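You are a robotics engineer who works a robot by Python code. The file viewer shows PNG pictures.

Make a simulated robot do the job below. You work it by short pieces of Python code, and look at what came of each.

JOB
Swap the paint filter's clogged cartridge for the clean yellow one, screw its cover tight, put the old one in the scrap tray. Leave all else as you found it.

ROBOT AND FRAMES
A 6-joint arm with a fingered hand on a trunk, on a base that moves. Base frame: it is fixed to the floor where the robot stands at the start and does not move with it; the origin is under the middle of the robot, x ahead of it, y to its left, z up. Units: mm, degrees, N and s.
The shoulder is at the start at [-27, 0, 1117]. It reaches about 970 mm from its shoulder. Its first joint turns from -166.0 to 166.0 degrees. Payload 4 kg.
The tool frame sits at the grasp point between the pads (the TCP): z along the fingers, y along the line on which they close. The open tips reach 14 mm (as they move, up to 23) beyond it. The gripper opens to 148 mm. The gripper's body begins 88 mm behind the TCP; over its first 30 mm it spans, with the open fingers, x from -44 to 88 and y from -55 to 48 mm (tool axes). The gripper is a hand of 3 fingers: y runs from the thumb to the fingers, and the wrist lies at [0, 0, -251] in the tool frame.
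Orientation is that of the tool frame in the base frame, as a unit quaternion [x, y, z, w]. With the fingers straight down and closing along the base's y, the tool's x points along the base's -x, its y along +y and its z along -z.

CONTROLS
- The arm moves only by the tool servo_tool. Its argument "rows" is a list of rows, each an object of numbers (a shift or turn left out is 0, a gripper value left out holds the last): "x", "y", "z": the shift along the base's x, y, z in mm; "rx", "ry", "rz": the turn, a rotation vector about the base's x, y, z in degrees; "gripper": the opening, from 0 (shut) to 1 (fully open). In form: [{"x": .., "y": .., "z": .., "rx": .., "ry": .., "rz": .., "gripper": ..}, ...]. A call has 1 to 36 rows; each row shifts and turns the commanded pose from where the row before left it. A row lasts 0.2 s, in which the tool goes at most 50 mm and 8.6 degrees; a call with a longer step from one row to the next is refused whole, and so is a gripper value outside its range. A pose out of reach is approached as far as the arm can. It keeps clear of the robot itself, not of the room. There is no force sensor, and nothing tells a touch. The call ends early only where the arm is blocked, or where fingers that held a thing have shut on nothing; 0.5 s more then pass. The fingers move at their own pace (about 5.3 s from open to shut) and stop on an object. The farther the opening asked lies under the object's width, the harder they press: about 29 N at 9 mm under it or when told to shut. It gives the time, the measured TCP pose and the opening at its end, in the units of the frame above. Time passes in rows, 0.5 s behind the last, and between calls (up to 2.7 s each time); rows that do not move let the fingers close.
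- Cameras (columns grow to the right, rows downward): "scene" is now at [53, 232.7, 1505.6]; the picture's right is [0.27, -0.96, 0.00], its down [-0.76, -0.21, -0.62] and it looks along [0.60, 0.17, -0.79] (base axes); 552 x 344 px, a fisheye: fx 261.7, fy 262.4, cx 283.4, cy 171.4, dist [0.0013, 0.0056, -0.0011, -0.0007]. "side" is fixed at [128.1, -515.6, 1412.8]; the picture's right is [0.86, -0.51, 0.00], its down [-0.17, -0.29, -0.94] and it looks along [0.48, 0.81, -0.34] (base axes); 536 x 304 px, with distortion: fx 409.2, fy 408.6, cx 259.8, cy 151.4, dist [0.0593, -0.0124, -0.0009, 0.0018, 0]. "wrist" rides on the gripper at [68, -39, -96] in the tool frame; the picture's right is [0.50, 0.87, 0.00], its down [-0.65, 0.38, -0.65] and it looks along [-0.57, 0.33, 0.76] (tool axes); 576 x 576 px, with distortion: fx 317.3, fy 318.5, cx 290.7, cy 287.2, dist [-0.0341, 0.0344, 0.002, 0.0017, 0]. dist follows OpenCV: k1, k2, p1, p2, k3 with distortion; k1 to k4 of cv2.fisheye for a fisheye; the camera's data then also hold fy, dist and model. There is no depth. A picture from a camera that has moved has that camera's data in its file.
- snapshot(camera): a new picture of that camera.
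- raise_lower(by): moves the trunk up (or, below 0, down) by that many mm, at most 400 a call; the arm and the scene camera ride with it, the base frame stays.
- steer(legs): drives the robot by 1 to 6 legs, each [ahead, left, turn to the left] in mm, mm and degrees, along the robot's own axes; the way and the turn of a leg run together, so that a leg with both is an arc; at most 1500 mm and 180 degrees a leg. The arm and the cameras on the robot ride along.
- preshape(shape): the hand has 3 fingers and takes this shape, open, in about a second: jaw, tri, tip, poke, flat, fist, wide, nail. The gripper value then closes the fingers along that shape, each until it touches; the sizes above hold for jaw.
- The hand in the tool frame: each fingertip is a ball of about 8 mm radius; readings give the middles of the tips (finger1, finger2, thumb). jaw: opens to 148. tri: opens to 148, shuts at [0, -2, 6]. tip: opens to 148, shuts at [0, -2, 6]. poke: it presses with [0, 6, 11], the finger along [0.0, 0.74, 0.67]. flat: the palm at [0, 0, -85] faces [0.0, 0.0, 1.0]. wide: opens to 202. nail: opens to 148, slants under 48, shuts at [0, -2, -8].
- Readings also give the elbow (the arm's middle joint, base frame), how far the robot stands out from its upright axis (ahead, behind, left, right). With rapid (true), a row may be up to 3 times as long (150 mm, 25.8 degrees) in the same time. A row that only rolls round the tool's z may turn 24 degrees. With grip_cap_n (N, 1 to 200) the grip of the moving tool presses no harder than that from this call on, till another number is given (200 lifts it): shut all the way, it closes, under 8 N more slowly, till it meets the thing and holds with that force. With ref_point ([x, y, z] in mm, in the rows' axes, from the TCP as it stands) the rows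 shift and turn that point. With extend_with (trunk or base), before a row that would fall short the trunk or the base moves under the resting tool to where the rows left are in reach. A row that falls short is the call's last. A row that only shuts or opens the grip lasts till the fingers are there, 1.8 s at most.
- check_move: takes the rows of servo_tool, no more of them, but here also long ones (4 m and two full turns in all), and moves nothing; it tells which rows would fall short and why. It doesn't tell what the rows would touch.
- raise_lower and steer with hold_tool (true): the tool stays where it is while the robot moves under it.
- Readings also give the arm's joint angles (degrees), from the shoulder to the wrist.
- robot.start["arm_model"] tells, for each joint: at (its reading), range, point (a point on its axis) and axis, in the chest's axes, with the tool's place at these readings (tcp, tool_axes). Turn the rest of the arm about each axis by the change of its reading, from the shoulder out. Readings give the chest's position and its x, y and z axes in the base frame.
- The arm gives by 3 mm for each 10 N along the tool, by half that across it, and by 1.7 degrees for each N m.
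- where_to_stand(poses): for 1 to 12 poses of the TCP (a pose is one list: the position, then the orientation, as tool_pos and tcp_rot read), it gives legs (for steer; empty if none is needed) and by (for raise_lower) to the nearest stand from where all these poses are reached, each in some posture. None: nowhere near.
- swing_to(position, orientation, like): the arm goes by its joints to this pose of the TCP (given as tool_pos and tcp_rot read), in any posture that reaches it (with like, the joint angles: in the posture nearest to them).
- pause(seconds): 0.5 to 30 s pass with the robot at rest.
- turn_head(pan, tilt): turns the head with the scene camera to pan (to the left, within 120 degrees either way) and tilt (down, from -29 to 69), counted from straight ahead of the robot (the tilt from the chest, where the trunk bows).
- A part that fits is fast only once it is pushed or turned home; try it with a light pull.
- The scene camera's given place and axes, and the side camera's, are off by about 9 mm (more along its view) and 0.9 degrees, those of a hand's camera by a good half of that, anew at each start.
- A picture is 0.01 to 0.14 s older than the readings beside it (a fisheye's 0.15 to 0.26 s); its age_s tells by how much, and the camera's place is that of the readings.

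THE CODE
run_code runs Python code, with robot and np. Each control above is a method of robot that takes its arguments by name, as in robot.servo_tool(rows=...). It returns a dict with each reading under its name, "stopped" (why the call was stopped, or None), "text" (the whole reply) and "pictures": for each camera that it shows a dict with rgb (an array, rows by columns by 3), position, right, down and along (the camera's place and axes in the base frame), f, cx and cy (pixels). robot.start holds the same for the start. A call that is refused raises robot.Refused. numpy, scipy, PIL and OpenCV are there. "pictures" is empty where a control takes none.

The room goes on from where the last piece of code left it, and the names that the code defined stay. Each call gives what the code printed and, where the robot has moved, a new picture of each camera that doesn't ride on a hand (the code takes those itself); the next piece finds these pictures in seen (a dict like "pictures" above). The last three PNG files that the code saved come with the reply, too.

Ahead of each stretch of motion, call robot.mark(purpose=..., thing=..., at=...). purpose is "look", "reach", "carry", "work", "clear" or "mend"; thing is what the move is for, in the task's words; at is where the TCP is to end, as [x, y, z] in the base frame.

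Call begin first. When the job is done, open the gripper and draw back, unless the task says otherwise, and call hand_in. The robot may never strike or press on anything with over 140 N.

Request:
begin()

```text
The code runs in /workdir/runs/start0.
clock: 0.0
tool_pos: [405.5, -3.3, 1234.1]
tcp_rot: [0.001, 1.0, 0.0, 0.0]
width: 147.7
shape: jaw
fingertips: [[71.5, 40.7, 5.6], [-70.9, 41.3, 5.8], [-0.2, -81.2, 6.5]]
joint angles: [0.6, -0.9, 0.0, 89.0, 0.1, 83.8, -90.6]
elbow: [54.6, 0.9, 1485.8]
trunk travel left (down, up): [-268.0, 49.0]
robot x, y, heading: [3.7, 0.0, -0.0]
stands out: [488.0, 283.0, 352.0, 260.0]
chest position: [-55.4, 1.0, 1120.8]
chest axes: [[0.9902, 0.0, -0.1397], [0.0, 1.0, 0.0], [0.1397, 0.0, 0.9902]]
head pan, tilt: [15.8, 51.7]
at 0 s; pictures: scene, side
```

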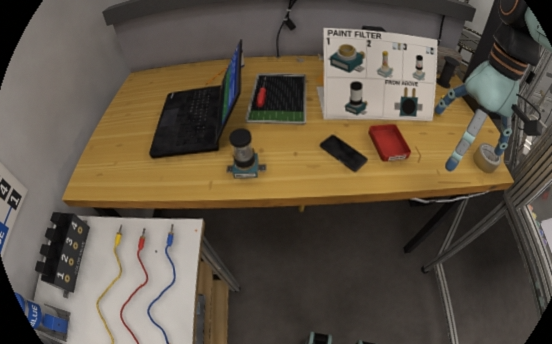

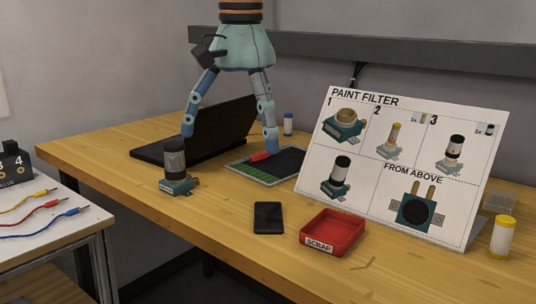

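```python
from PIL import Image
import cv2, json
print(robot.start.keys())
print(robot.start['text'])
print(robot.start['arm_model'])
def save(p,name,box=None,s=3):
    im=Image.fromarray(p['rgb'] if isinstance(p,dict) else p)
    if box: im=im.crop(box)
    im=im.resize((int(im.width*s),int(im.height*s)),Image.BICUBIC); im.save(name)
P0=robot.start['pictures']
for k,v in P0.items(): print(k,{a:b for a,b in v.items() if a!='rgb'})
save(P0['scene'],'a.png'); save(P0['side'],'b.png')
w=robot.snapshot(camera='wrist'); W0=w['pictures']['wrist']; print({a:b for a,b in W0.items() if a!='rgb'}); save(W0,'c.png',s=2)
```

```text
dict_keys(['stopped', 'text', 'clock', 'tool_pos', 'tcp_rot', 'width', 'shape', 'fingertips', 'joint angles', 'elbow', 'trunk travel left (down, up)', 'robot x, y, heading', 'stands out', 'chest position', 'chest axes', 'head pan, tilt', 'pictures', 'arm_model'])
clock: 0.0
tool_pos: [405.5, -3.3, 1234.1]
tcp_rot: [0.001, 1.0, 0.0, 0.0]
width: 147.7
shape: jaw
fingertips: [[71.5, 40.7, 5.6], [-70.9, 41.3, 5.8], [-0.2, -81.2, 6.5]]
joint angles: [0.6, -0.9, 0.0, 89.0, 0.1, 83.8, -90.6]
elbow: [54.6, 0.9, 1485.8]
trunk travel left (down, up): [-268.0, 49.0]
robot x, y, heading: [3.7, 0.0, -0.0]
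stands out: [488.0, 283.0, 352.0, 260.0]
chest position: [-55.4, 1.0, 1120.8]
chest axes: [[0.9902, 0.0, -0.1397], [0.0, 1.0, 0.0], [0.1397, 0.0, 0.9902]]
head pan, tilt: [15.8, 51.7]
{'at': [0.56, -0.9, 0.0, 89.03, 0.07, 83.81, -90.56], 'range': [[-164.0, 164.0], [-84.0, 118.0], [0.0, 0.0], [2.0, 147.0], [-164.0, 164.0], [-115.0, 115.0], [-172.0, 172.0]], 'point': [[30.0, 0.0, -167.5], [30.0, 0.0, 0.0], [28.2, 0.0, 112.3], [62.1, -0.3, 375.0], [171.4, -1.4, 416.6], [406.3, -3.7, 424.3], [416.1, -3.7, 355.0]], 'axis': [[0.0, 0.0, -1.0], [0.0098, 1.0, 0.0], [0.0, 0.0, 0.0], [0.0098, 1.0, 0.0], [0.9994, -0.0098, 0.0328], [0.0097, 1.0, 0.0013], [0.1403, -0.0001, -0.9901]], 'slides': [False, False, False, False, False, False, False], 'tcp': [441.4, -3.7, 176.1], 'tool_axes': [[-0.9901, 0.0, -0.1403], [0.0, 1.0, -0.0001], [0.1403, -0.0001, -0.9901]]}
scene {'position': array([  53. ,  232.7, 1505.6]), 'right': array([ 0.2721, -0.9623,  0.    ]), 'down': array([-0.7553, -0.2136, -0.6195]), 'along': array([ 0.5962,  0.1686, -0.785 ]), 'f': 261.7, 'cx': 283.4, 'cy': 171.4, 'fy': 262.4, 'dist': array([ 0.0013,  0.0056, -0.0011, -0.0007]), 'model': 'fisheye', 'age_s': 0.189}
wrist {'position': array([ 336.4,  -42.7, 1329.2]), 'right': array([-4.999e-01,  8.660e-01, -8.000e-04]), 'down': array([0.6542, 0.3783, 0.6549]), 'along': array([ 0.5675,  0.3269, -0.7557]), 'f': 317.3, 'cx': 290.7, 'cy': 287.2, 'fy': 318.5, 'dist': array([-0.0341,  0.0344,  0.002 ,  0.0017,  0.    ]), 'model': 'radial', 'age_s': 0.043}
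side {'position': array([ 128.1, -515.6, 1412.8]), 'right': array([ 0.8604, -0.5096,  0.    ]), 'down': array([-0.1738, -0.2934, -0.9401]), 'along': array([ 0.4791,  0.8089, -0.341 ]), 'f': 409.2, 'cx': 259.8, 'cy': 151.4, 'fy': 408.6, 'dist': array([ 0.0593, -0.0124, -0.0009,  0.0018,  0.    ]), 'model': 'radial', 'age_s': 0.018}
{'position': array([ 336.4,  -42.7, 1329.2]), 'right': array([-4.999e-01,  8.660e-01, -8.000e-04]), 'down': array([0.6542, 0.3783, 0.6549]), 'along': array([ 0.5675,  0.3269, -0.7557]), 'f': 317.3, 'cx': 290.7, 'cy': 287.2, 'fy': 318.5, 'dist': array([-0.0341,  0.0344,  0.002 ,  0.0017,  0.    ]), 'model': 'radial', 'age_s': 0.043}
at 0 s; pictures: a.png, b.png, c.png
```

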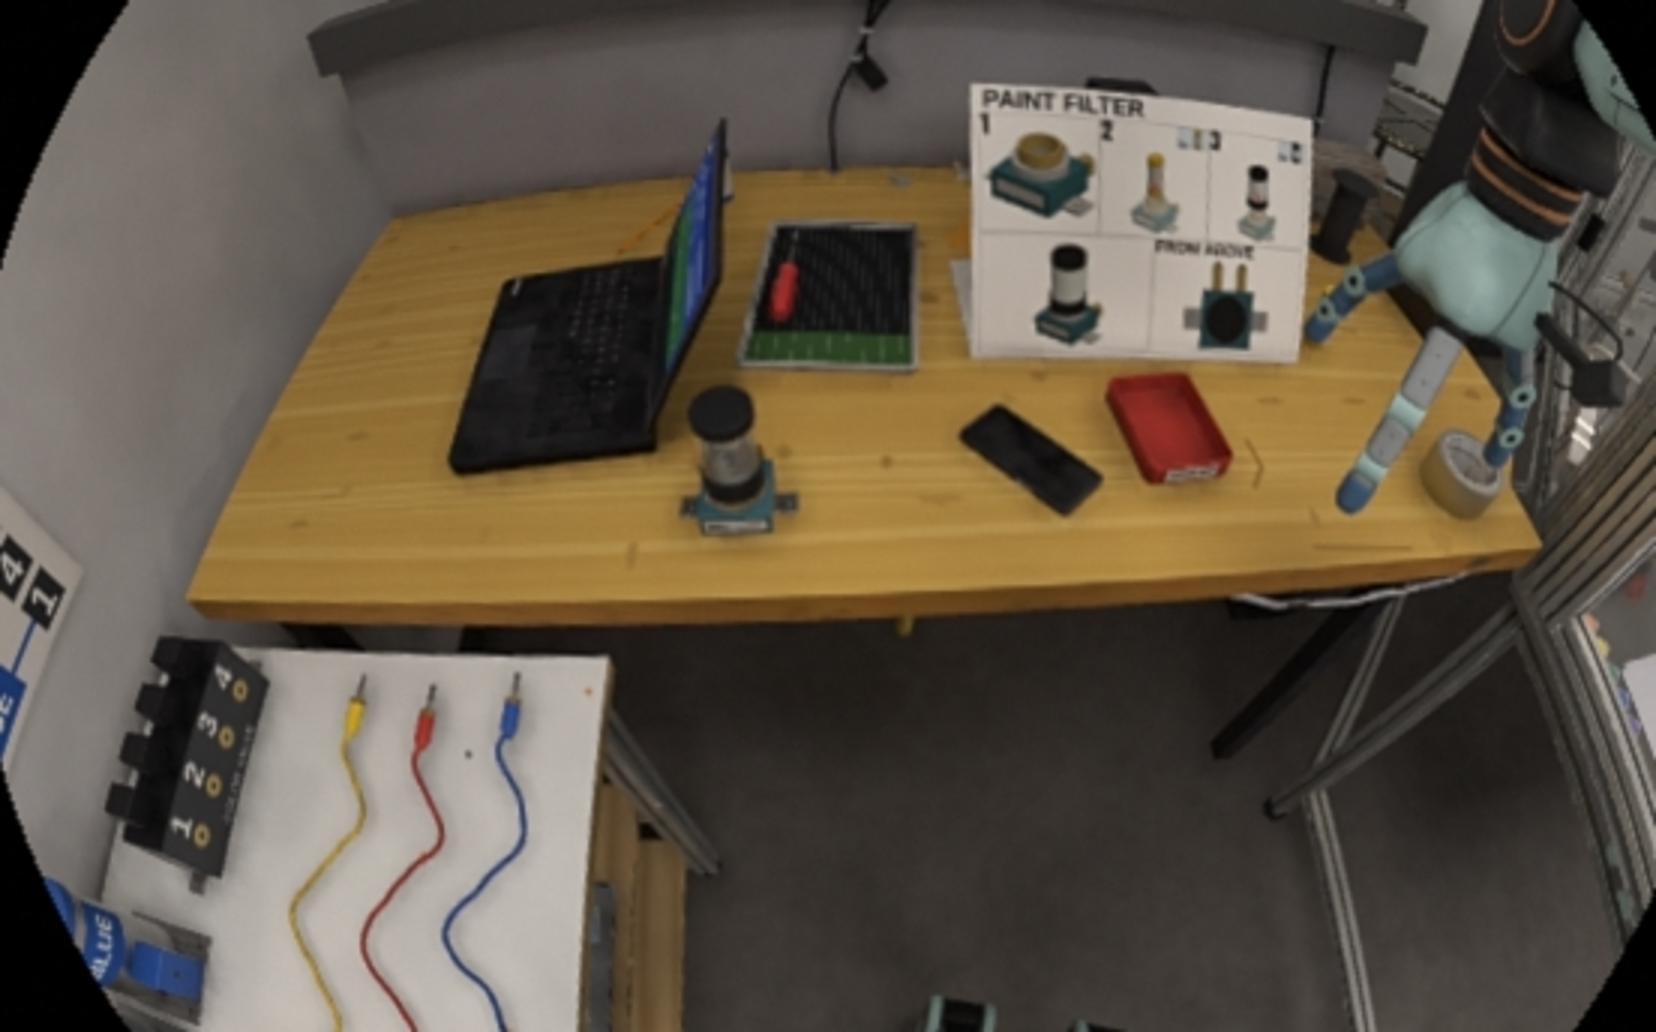

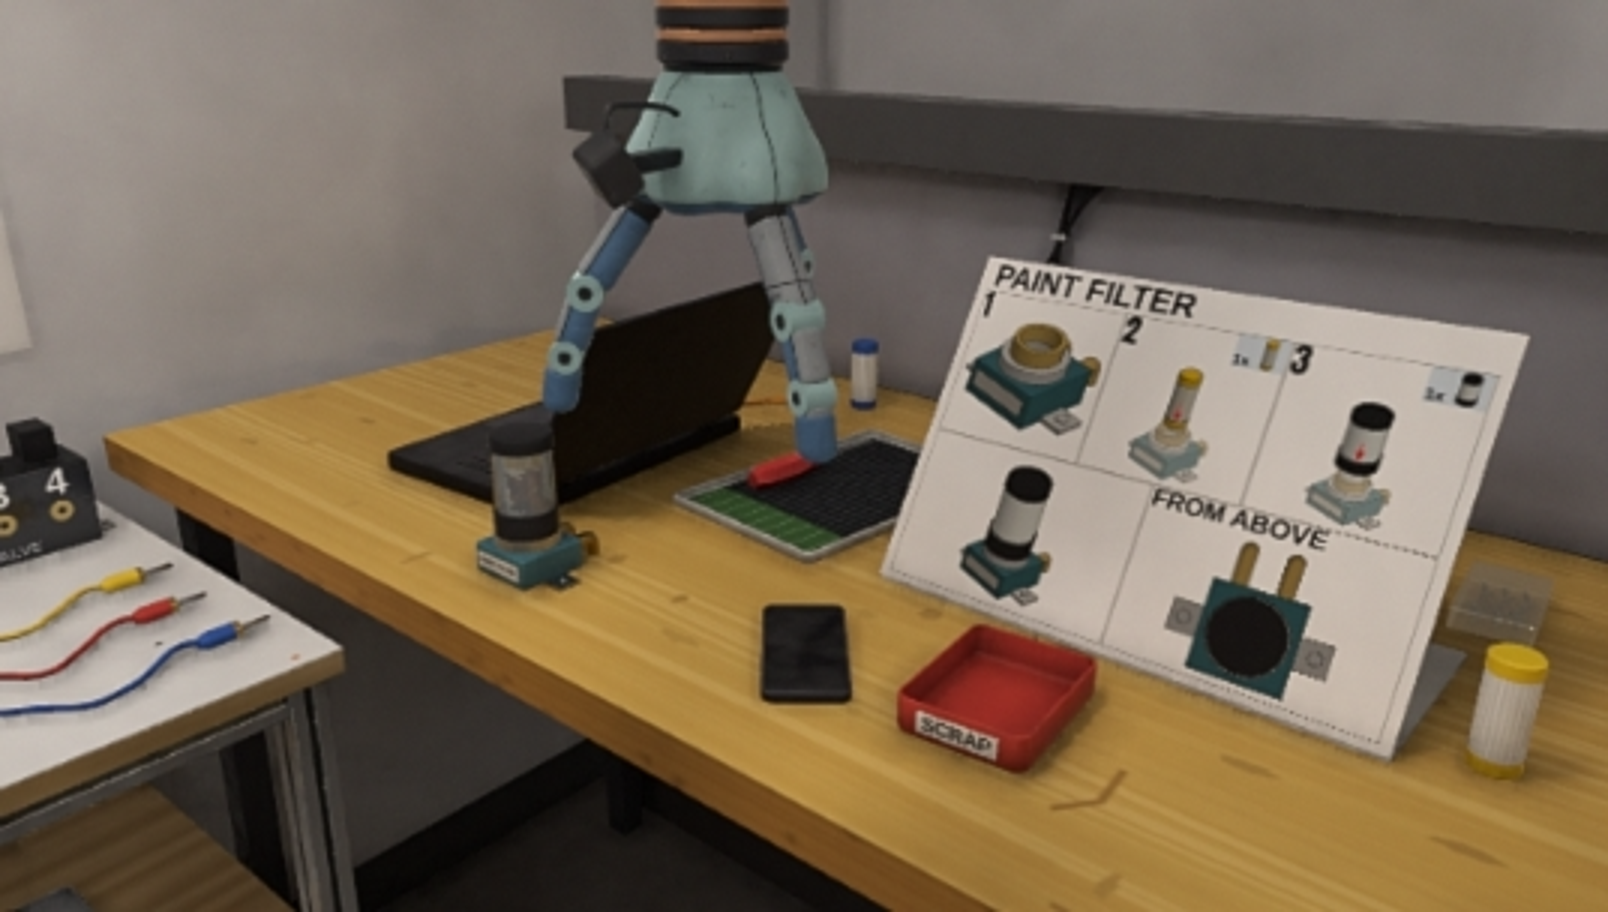

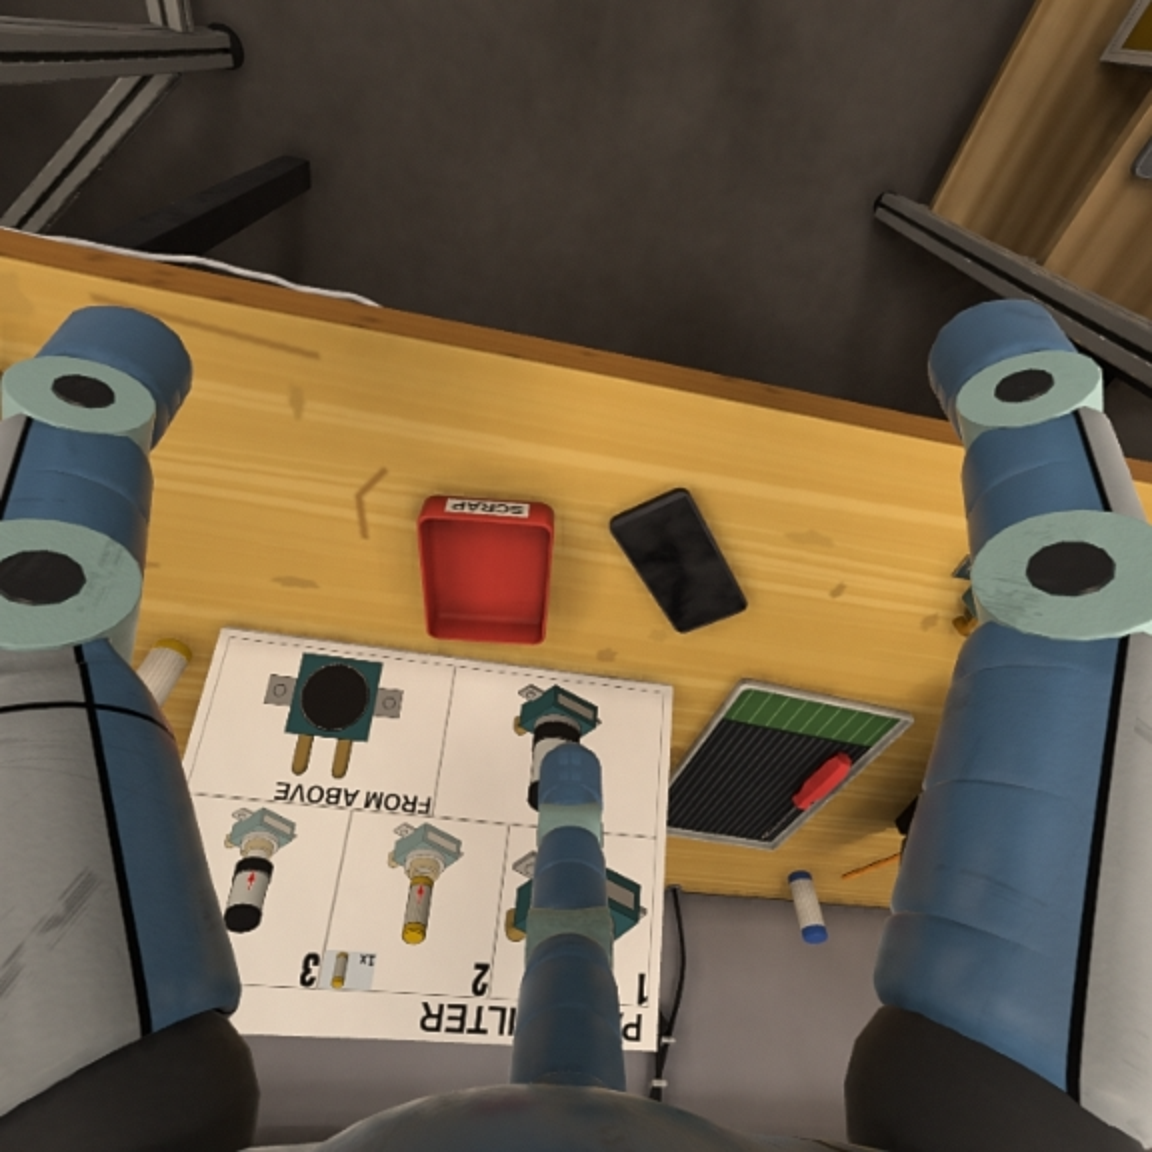

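```python
from scipy.spatial.transform import Rotation as Rot
from scipy.optimize import least_squares
from PIL import ImageDraw
def Km(p): return np.array([[p['f'],0,p['cx']],[0,p['fy'],p['cy']],[0,0,1.]])
def Rc(p):
    M=np.array([p['right'],p['down'],p['along']]); u,s,vt=np.linalg.svd(M); return u@vt
def ray(p,u,v):
    a=np.array([[[u,v]]],float)
    if p['model']=='fisheye': n=cv2.fisheye.undistortPoints(a,Km(p),np.array(p['dist']))
    else: n=cv2.undistortPoints(a,Km(p),np.array(p['dist']))
    d=Rc(p).T@np.array([n[0,0,0],n[0,0,1],1]); return d/np.linalg.norm(d)
def proj(p,X):
    X=np.atleast_2d(np.array(X,float)); C=((X-p['position'])@Rc(p).T).reshape(-1,1,3)
    if p['model']=='fisheye': q,_=cv2.fisheye.projectPoints(C,np.zeros(3),np.zeros(3),Km(p),np.array(p['dist']))
    else: q,_=cv2.projectPoints(C,np.zeros(3),np.zeros(3),Km(p),np.array(p['dist']))
    return q.reshape(-1,2)
def tri(*obs):
    A=np.zeros((3,3));b=np.zeros(3)
    for p,u,v in obs:
        d=ray(p,u,v);M=np.eye(3)-np.outer(d,d);A+=M;b+=M@p['position']
    X=np.linalg.solve(A,b)
    return X.round(1),[round(float(np.linalg.norm(np.cross(X-p['position'],ray(p,u,v)))),1) for p,u,v in obs]
def onz(p,u,v,z):
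    d=ray(p,u,v); return (p['position']+d*(z-p['position'][2])/d[2]).round(1)
def zoom(p,name,box,s=10,grid=10,pts=None):
    im=Image.fromarray(p['rgb']).crop(box); im=im.resize((im.width*s,im.height*s),Image.BICUBIC)
    d=ImageDraw.Draw(im)
    for x in range((box[0]//grid+1)*grid,box[2],grid):
        X=(x-box[0]+.5)*s; d.line([(X,0),(X,10)],fill='cyan'); d.text((X+2,10),str(x),fill='cyan')
        for y in range((box[1]//grid+1)*grid,box[3],grid):
            Y=(y-box[1]+.5)*s; d.ellipse([X-1,Y-1,X+1,Y+1],fill='cyan')
    for y in range((box[1]//grid+1)*grid,box[3],grid):
        Y=(y-box[1]+.5)*s; d.line([(0,Y),(10,Y)],fill='cyan'); d.text((12,Y-5),str(y),fill='cyan')
    if pts is not None:
        for u,v in pts:
            X=(u-box[0]+.5)*s;Y=(v-box[1]+.5)*s; d.ellipse([X-1.2,Y-1.2,X+1.2,Y+1.2],fill='red')
    im.save(name)
def snap(cam,n=1):
    ps=[robot.snapshot(camera=cam)['pictures'][cam] for i in range(n)]
    p=dict(ps[-1]); p['rgb']=np.mean([q['rgb'] for q in ps],0).round().astype(np.uint8); return p
S0=snap('scene',4); D0=snap('side',4)
print(np.abs(S0['rgb'].astype(int)-P0['scene']['rgb']).mean())
zoom(S0,'a.png',(210,115,290,190),12); zoom(D0,'b.png',(140,130,220,205),12); zoom(D0,'c.png',(310,80,536,270),6)
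```

```text
0.641457069430401
at 0 s; pictures: a.png, b.png, c.png
```

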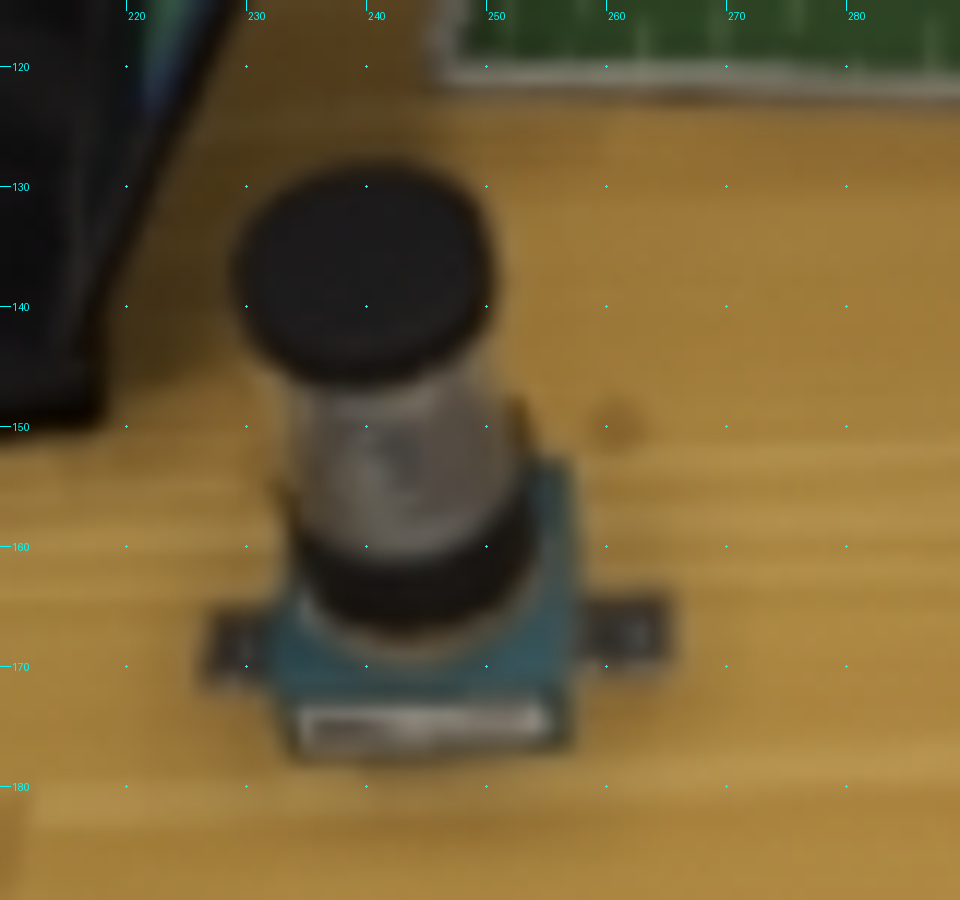

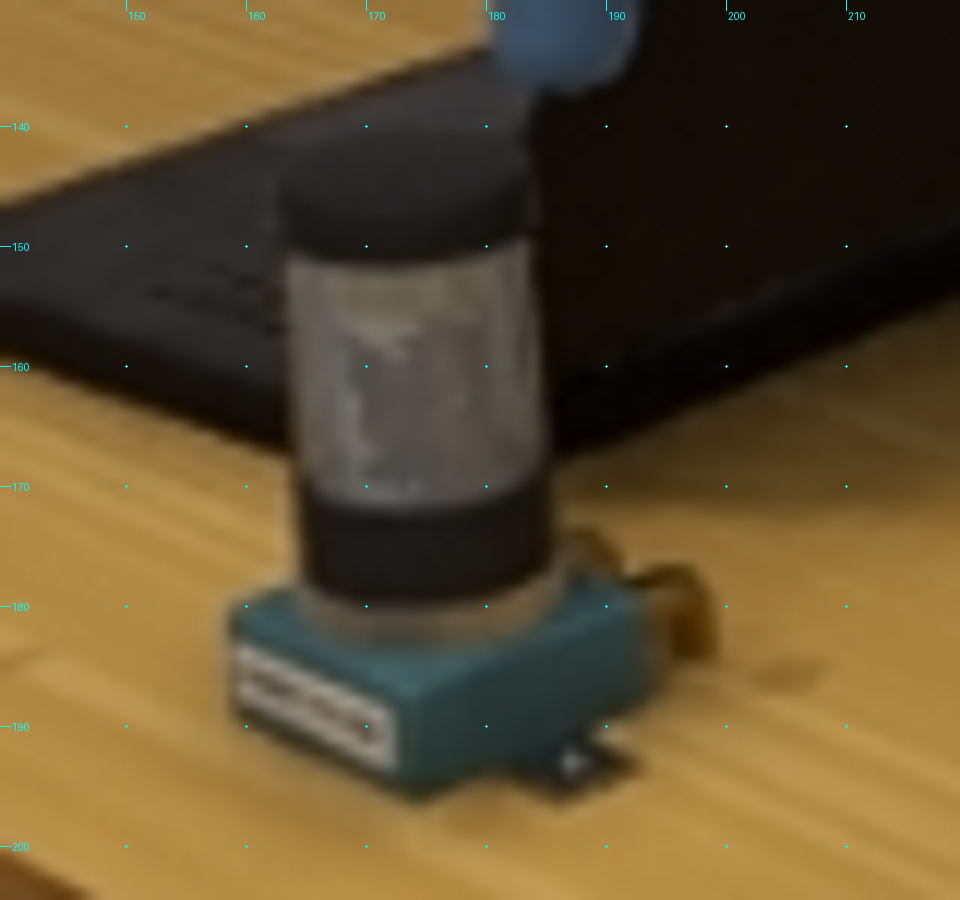

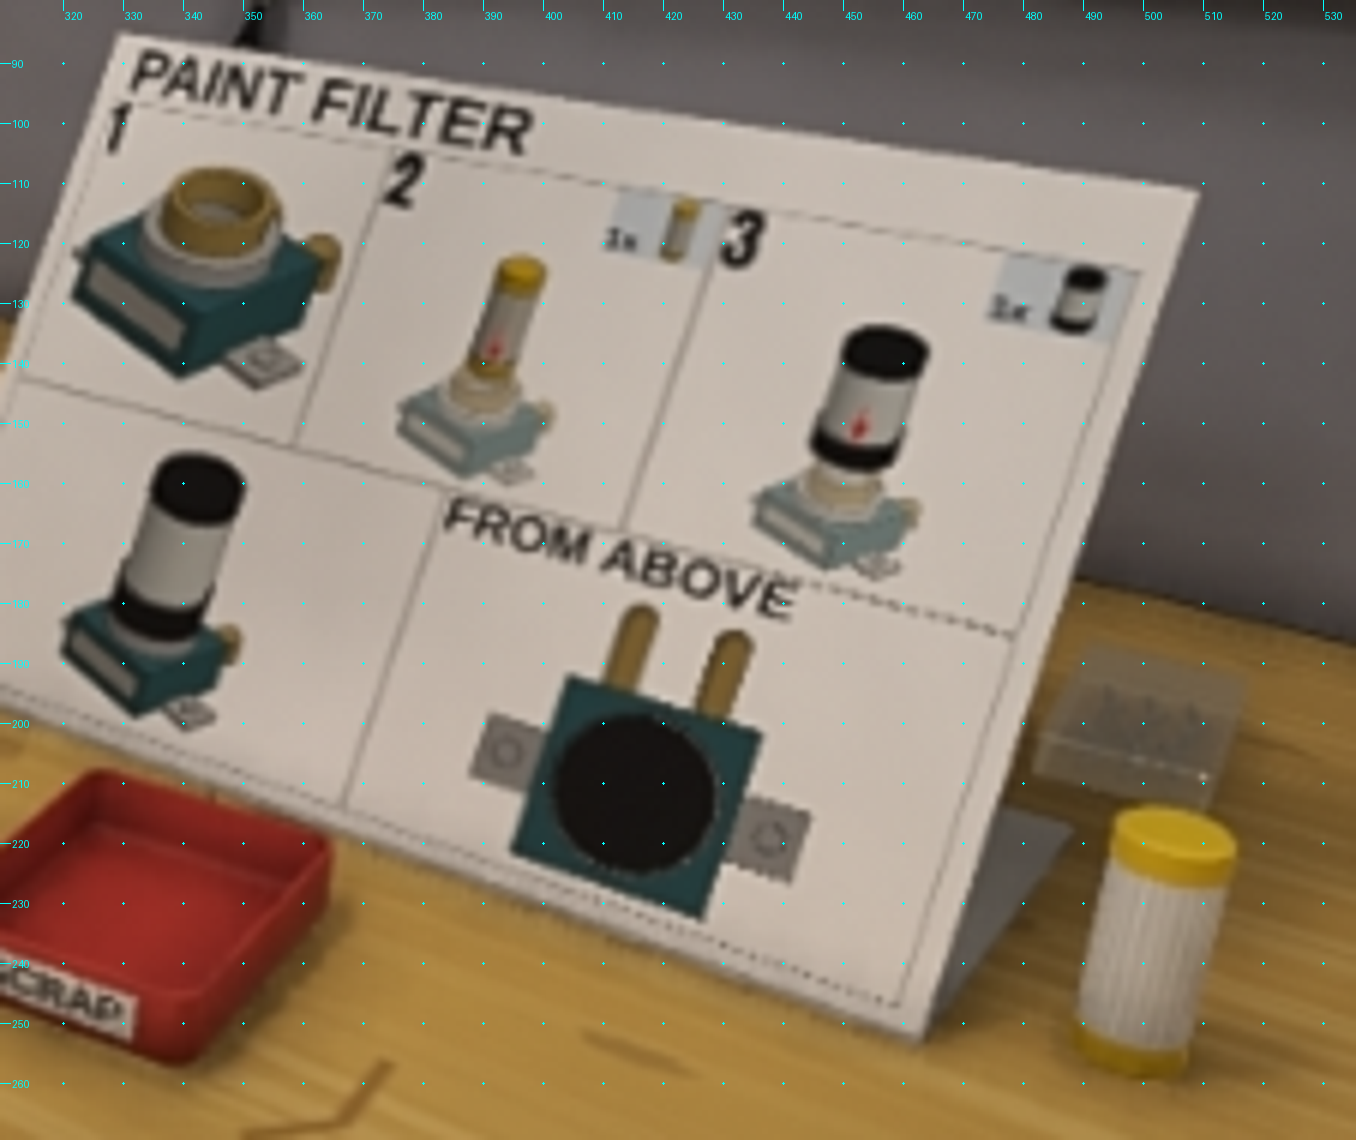

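```python
W0=snap('wrist',3)
def s3(x,y): return ((x+.5)/3-.5,(y+.5)/3-.5)
def s2(x,y): return ((x+.5)/2-.5,(y+.5)/2-.5)
L={
'sheetBL':[(S0,*s3(971,356)),(D0,*s3(882,573)),(W0,*s2(672,686))],
'sheetBR':[(S0,*s3(1298,361)),(D0,*s3(1391,757)),(W0,*s2(222,629))],
'sheetTL':[(S0,*s3(971,84)),(D0,*s3(990,257)),(W0,*s2(657,1050))],
'sheetTR':[(S0,*s3(1312,118)),(D0,*s3(1529,336))],
'matFR':[(S0,*s3(916,370)),(D0,*s3(808,559)),(W0,*s2(743,679))],
'matFL':[(S0,*s3(740,364)),(D0,*s3(675,497)),(W0,*s2(914,717))],
'covertop':[(S0,239.8,136.3),(D0,173.3,144.3)],
'boltR':[(S0,262.3,167),(D0,187,193)],
'baseFRbot':[(S0,257,177),(D0,174.3,196.2)],
'yellowbot':[(D0,498,254),(W0,*s2(172,652))],
'bluetop':[(D0,*s3(865,344)),(W0,*s2(815,936))],
'tableFL':[(S0,*s3(189,598)),(D0,*s3(104,438))],
'whiteTableCorner':[(S0,*s3(610,658)),(D0,*s3(342,650))],
}
for k,o in L.items():
    print(k,tri(*o), [tri(o[i],o[j])[0] for i in range(len(o)) for j in range(i)] if len(o)>2 else '')
zoom(S0,'a.png',(310,100,460,180),9); zoom(D0,'b.png',(240,180,390,270),9); zoom(W0,'c.png',(190,230,390,340),7)
```

```text
sheetBL (array([710.7, 280.2, 946.7]), [12.8, 6.3, 12.2]) [array([711.5, 285.1, 951.2]), array([726.9, 283.9, 934.4]), array([680.5, 248.5, 966.9])]
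sheetBR (array([ 838. , -113.9,  950.6]), [13.3, 7.4, 6.8]) [array([ 842.3, -111.5,  951.1]), array([ 848.8, -116.9,  947.2]), array([ 827.9, -116.8,  949.8])]
sheetTL (array([ 852.3,  329.7, 1202.7]), [10.6, 5.0, 11.7]) [array([ 848.6,  330.4, 1209.4]), array([ 870.5,  334.4, 1197. ]), array([ 822.5,  303.6, 1205.5])]
sheetTR (array([ 985.6,  -64.4, 1208.9]), [10.1, 10.1]) 
matFR (array([667.2, 332.2, 948.9]), [13.2, 7.0, 13.4]) [array([667.2, 337. , 954.5]), array([682.7, 337.1, 936.2]), array([633.6, 289.5, 974.9])]
matFL (array([624.1, 515.4, 952.6]), [11.7, 7.1, 13.3]) [array([622.1, 517.1, 960.5]), array([636.3, 522.8, 941.4]), array([584.3, 440. , 989.7])]
covertop (array([ 447.3,  452.4, 1075. ]), [4.9, 4.9]) 
boltR (array([462.2, 409.3, 953.1]), [7.5, 7.5]) 
baseFRbot (array([428.9, 413.1, 950.1]), [7.0, 7.0]) 
yellowbot (array([ 883.8, -151.2,  947.4]), [1.5, 1.5]) 
bluetop (array([ 870.2,  561.6, 1064.2]), [5.5, 5.5]) 
tableFL (array([156.9, 983.6, 964.9]), [10.5, 10.5]) 
whiteTableCorner (array([300.1, 537.7, 870.5]), [9.6, 9.6])
at 0 s; pictures: a.png, b.png, c.png
```

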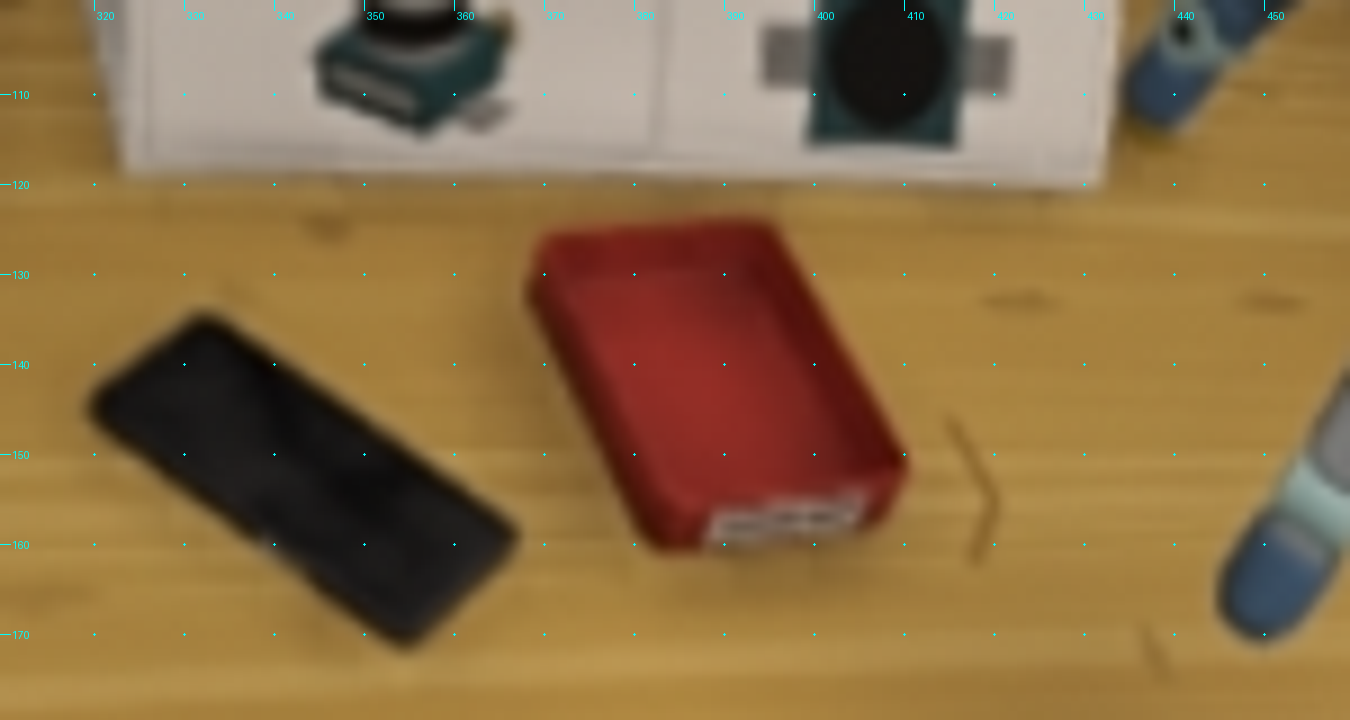

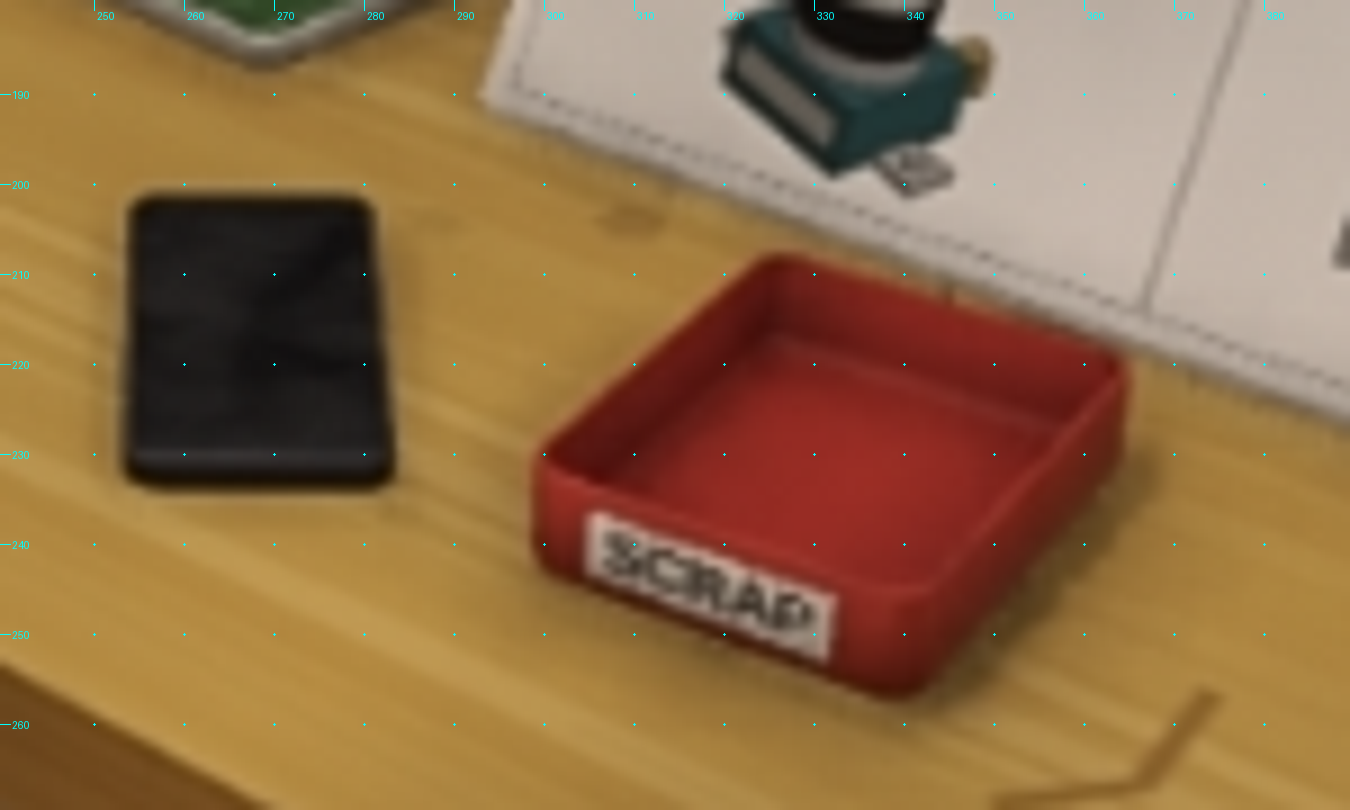

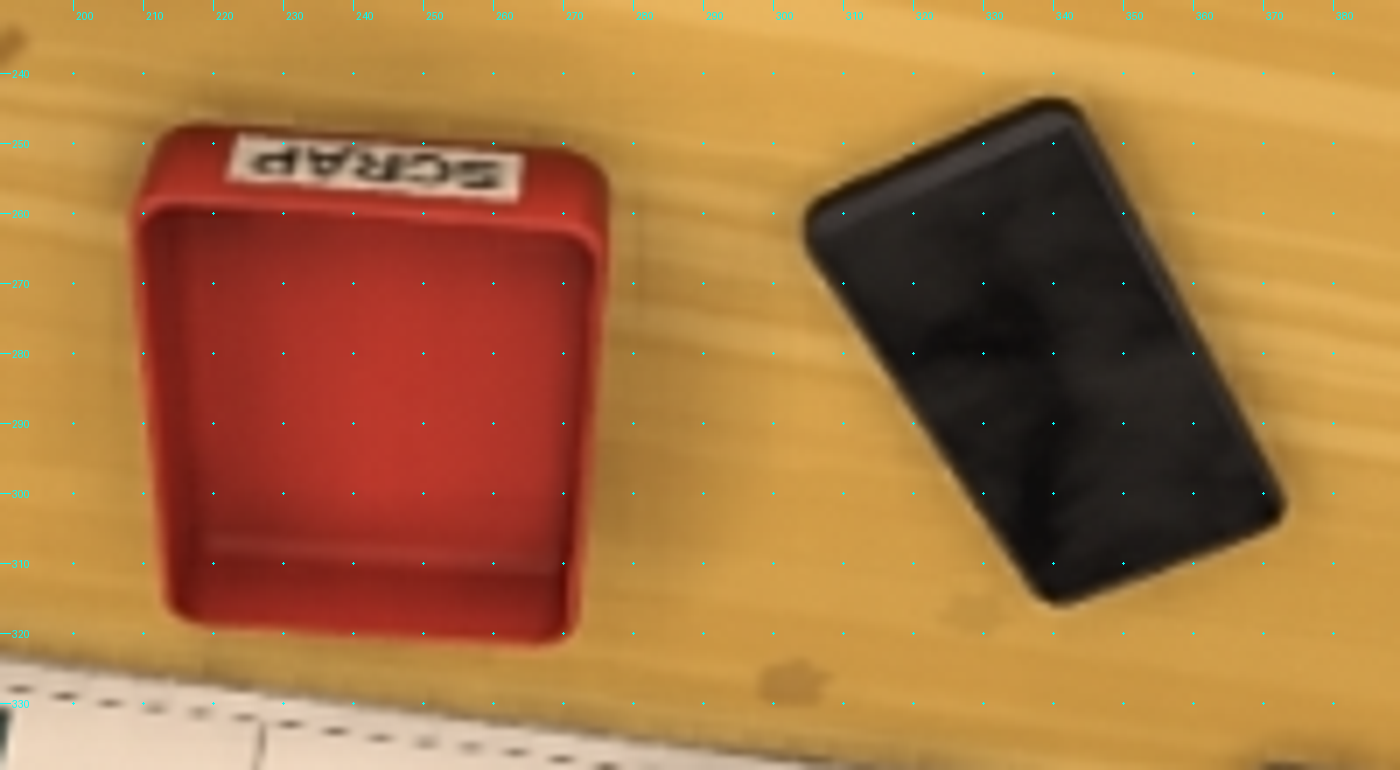

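```python
st=robot.start
def tips(r):
    R=Rot.from_quat(r['tcp_rot']).as_matrix(); return np.array(r['tool_pos'])+np.array(r['fingertips'])@R.T
T0=tips(st); print(T0)
S0['cam']='scene';D0['cam']='side';W0['cam']='wrist'
L.update({
'scr1':[(S0,415,146),(D0,374,256.3),(W0,*s2(365,537))],
'scr2':[(S0,420.2,155.3),(D0,366.3,266.8),(W0,*s2(359,495))],
'scr3':[(S0,417.8,162.2),(D0,350.5,269),(W0,*s2(386,470))],
'st1':[(S0,346,124.8),(D0,309.8,203.7),(W0,302.7,326.8)],
'st2':[(S0,423,133),(D0,415.5,255),(W0,*s2(295,581))],
'st3':[(S0,*s3(886,461)),(D0,*s3(679,598)),(W0,*s2(838,590))],
'labTL':[(S0,388.6,156.3),(D0,304.7,236.2),(W0,263.5,258.4)],
'labTR':[(S0,406.3,153.7),(D0,332.3,245.8),(W0,221.7,255.2)],
'labBL':[(S0,387.3,160.7),(D0,304.6,243.2),(W0,264.3,251.5)],
'labBR':[(S0,404.8,158.3),(D0,331.7,253),(W0,223.3,248.5)],
})
FLAT=['scr1','scr2','scr3','st1','st2','st3','tableFL','baseFRbot']
KNOWN=[(S0,449.8,166.3,T0[0]),(S0,438.8,110,T0[1]),(S0,*s3(1500,452),T0[2]),(D0,*s3(562,394),T0[0]),(D0,*s3(817,442),T0[2])]
CAL={c:np.zeros(6) for c in ('scene','side','wrist')}
def cor(p,cal=None):
    c=(cal or CAL)[p['cam']]; R=Rc(p); q=dict(p)
    q['position']=p['position']+R.T@c[:3]
    R2=Rot.from_rotvec(np.radians(c[3:])).as_matrix()@R
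    q['right'],q['down'],q['along']=R2; return q
def bundle(verbose=True):
    global CAL,PT,ZT
    ks=list(L); cams=['scene','side','wrist']
    x0=np.concatenate([CAL[c] for c in cams]+[[950]]+[tri(*[(cor(p),u,v) for p,u,v in L[k]])[0] for k in ks])
    def f(x):
        cal={c:x[6*i:6*i+6] for i,c in enumerate(cams)}; r=[]
        cache={}
        def C(p):
            if id(p) not in cache: cache[id(p)]=cor(p,cal)
            return cache[id(p)]
        for c in cams:
            s=.55 if c=='wrist' else 1
            r+=list(cal[c]/(s*np.array([5,5,8,.55,.55,.55])))
        for j,k in enumerate(ks):
            X=x[19+3*j:22+3*j]
            for p,u,v in L[k]: r+=list((proj(C(p),X)[0]-[u,v])/.5)
            if k in FLAT: r.append((X[2]-x[18])/.3)
        for p,u,v,X in KNOWN: r+=list((proj(C(p),X)[0]-[u,v])/1.0)
        return np.array(r)
    s=least_squares(f,x0,loss='soft_l1',f_scale=1.5)
    x=s.x; CAL={c:x[6*i:6*i+6] for i,c in enumerate(cams)}; ZT=x[18]
    PT={k:x[19+3*j:22+3*j] for j,k in enumerate(ks)}
    sd=np.sqrt(np.diag(np.linalg.inv(s.jac.T@s.jac)))
    print({c:v.round(2) for c,v in CAL.items()},'ZT',ZT.round(1),sd[18].round(1),'cost',s.cost)
    if verbose:
        for j,k in enumerate(ks): print(k,PT[k].round(1),sd[19+3*j:22+3*j].round(1),[round(float(np.linalg.norm(proj(cor(p),PT[k])[0]-[u,v])),1) for p,u,v in L[k]])
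        print([ (proj(cor(p),X)[0]-[u,v]).round(1) for p,u,v,X in KNOWN])
bundle()
for n,(u,v) in {'FL':(189,598),'mid':(900,592),'FR':(1538,546)}.items(): print(n,onz(cor(S0),*s3(u,v),ZT))
for n,(u,v) in {'w1':(610,658),'w2':(578,1030)}.items(): print(n,onz(cor(S0),*s3(u,v),PT['whiteTableCorner'][2]))
for n,(u,v) in {'leg':(1222,755),'tripod':(1272,812),'wleg':(712,870)}.items(): print(n,onz(cor(S0),*s3(u,v),0))
q=[0,1,0,0]
print(robot.where_to_stand(poses=[[447,452,1050]+q,[447,452,1190]+q,[884,-151,1025]+q,[884,-151,1080]+q,[670,50,1030]+q])['text'])
```

```text
[[ 334.08154292   37.54291846 1228.5       ]
 [ 476.48245812   37.85811754 1228.3       ]
 [ 405.53759976  -84.5002376  1227.6       ]]
{'scene': array([ 6.43,  2.36, -2.36,  1.23,  0.54, -0.07]), 'side': array([ 0.39, -0.44,  2.09,  0.55, -0.31,  0.27]), 'wrist': array([ 5.36, -0.05, -2.28,  0.08, -0.12, -0.49])} ZT 930.3 3.4 cost 19.081907673572694
sheetBL [713.2 283.  933.2] [4.3 3.7 4.1] [0.1, 0.3, 0.2]
sheetBR [ 842.4 -116.   936. ] [5.1 2.9 4. ] [0.2, 0.1, 0.1]
sheetTL [ 851.7  328.8 1194.2] [5.4 4.  2.9] [0.3, 0.2, 0.2]
sheetTR [ 985.2  -68.1 1194.7] [6.3 3.3 3. ] [0.3, 0.1]
matFR [669.1 335.5 935.7] [4.1 4.1 4. ] [0.3, 0.3, 0.4]
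matFL [625.9 521.5 940. ] [4.4 5.8 4.3] [0.3, 0.5, 0.3]
covertop [ 450.1  454.5 1057.9] [3.1 4.7 2.9] [0.2, 0.2]
boltR [463.3 410.1 934.8] [3.1 4.6 3.7] [0.1, 0.0]
baseFRbot [430.4 415.  930.3] [2.9 4.6 3.4] [0.2, 0.5]
yellowbot [ 898.8 -151.5  934.3] [5.8 3.2 4.2] [0.1, 0.1]
bluetop [ 959.6  671.7 1017.5] [16.  18.6  8.5] [0.1, 0.1]
tableFL [ 155.3 1029.8  930.3] [ 5.1 12.9  3.4] [0.3, 0.6]
whiteTableCorner [299.1 544.1 847.9] [3.3 6.2 4.6] [0.2, 0.2]
scr1 [683.7 -34.5 930.3] [3.5 2.3 3.4] [0.1, 0.2, 0.1]
scr2 [646.8 -50.8 930.3] [3.2 2.2 3.4] [0.1, 0.3, 0.1]
scr3 [615.8 -40.2 930.2] [2.9 2.2 3.4] [0.3, 0.5, 0.4]
st1 [707.9 204.8 930.3] [4.  3.1 3.4] [0.2, 0.7, 0.3]
st2 [758.8 -72.  930.3] [4.1 2.6 3.4] [0.4, 0.3, 0.3]
st3 [540.1 336.  930.3] [3.1 3.9 3.4] [0.0, 0.2, 0.1]
labTL [586.8  64.  953.6] [2.9 2.3 3.3] [0.3, 0.6, 0.4]
labTR [611.3   8.1 954.6] [3.  2.2 3.3] [0.7, 0.2, 0.1]
labBL [586.1  63.5 937. ] [2.9 2.3 3.4] [0.4, 0.1, 0.3]
labBR [610.4   7.5 938.4] [3.  2.2 3.4] [0.2, 0.1, 0.1]
[array([ 0.9, -0.8]), array([ 0.4, -0.3]), array([-1.9,  1. ]), array([-0.4, -0.4]), array([-0.4,  0.4])]
FL [ 156.2 1031.3  930.3]
mid [400.1 287.3 930.3]
FR [ 644.9 -447.8  930.3]
w1 [299.6 544.2 847.9]
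w2 [-30.6 436.8 847.9]
leg [ 741.2 -385.    -0. ]
tripod [ 631.5 -514.3    0. ]
wleg [255.8 573.7   0. ]
legs: [[375.0, 0.0, 0.0], [0.0, 0.0, 30.0]]
by: 0.0
at 0 s; pictures: scene, side
```

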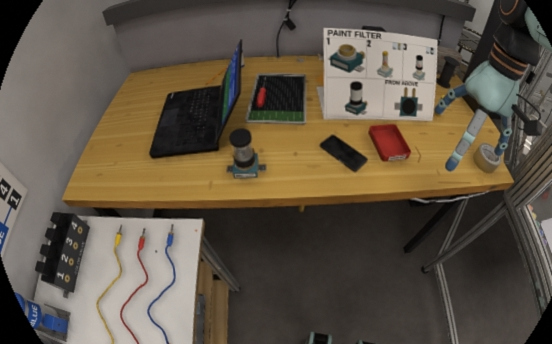

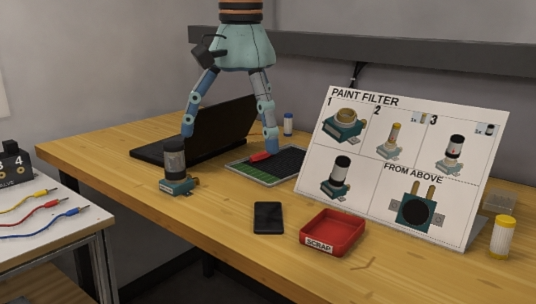

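```python
robot.mark(purpose='reach',thing="paint filter's cover (drive up to the table)",at=[700,-53,1234])
r=robot.steer(legs=[[295,-50,0]]); print(r['text'])
def snapc(cam,n=3):
    p=snap(cam,n); p['cam']=cam; return p
S1=snapc('scene');D1=snapc('side');W1=snapc('wrist')
save(S1,'a.png');save(D1,'b.png');save(W1,'c.png',s=2)
R1=r
```

```text
clock: 2.4
tool_pos: [700.3, -53.4, 1234.5]
tcp_rot: [0.0, 1.0, 0.0, 0.0]
width: 147.7
shape: jaw
fingertips: [[71.5, 40.7, 5.6], [-70.9, 41.3, 5.8], [-0.2, -81.2, 6.5]]
joint angles: [0.6, -0.9, 0.0, 89.0, 0.1, 83.8, -90.6]
elbow: [350.7, -48.9, 1481.1]
trunk travel left (down, up): [-268.0, 49.0]
robot x, y, heading: [294.3, -47.8, 0.3]
stands out: [489.0, 283.0, 352.0, 260.0]
chest position: [237.9, -49.9, 1121.6]
chest axes: [[0.9901, 0.0016, -0.1402], [-0.0017, 1.0, 0.0], [0.1402, 0.0002, 0.9901]]
head pan, tilt: [15.8, 51.7]
at 2 s; pictures: scene, side, a.png, b.png, c.png
```

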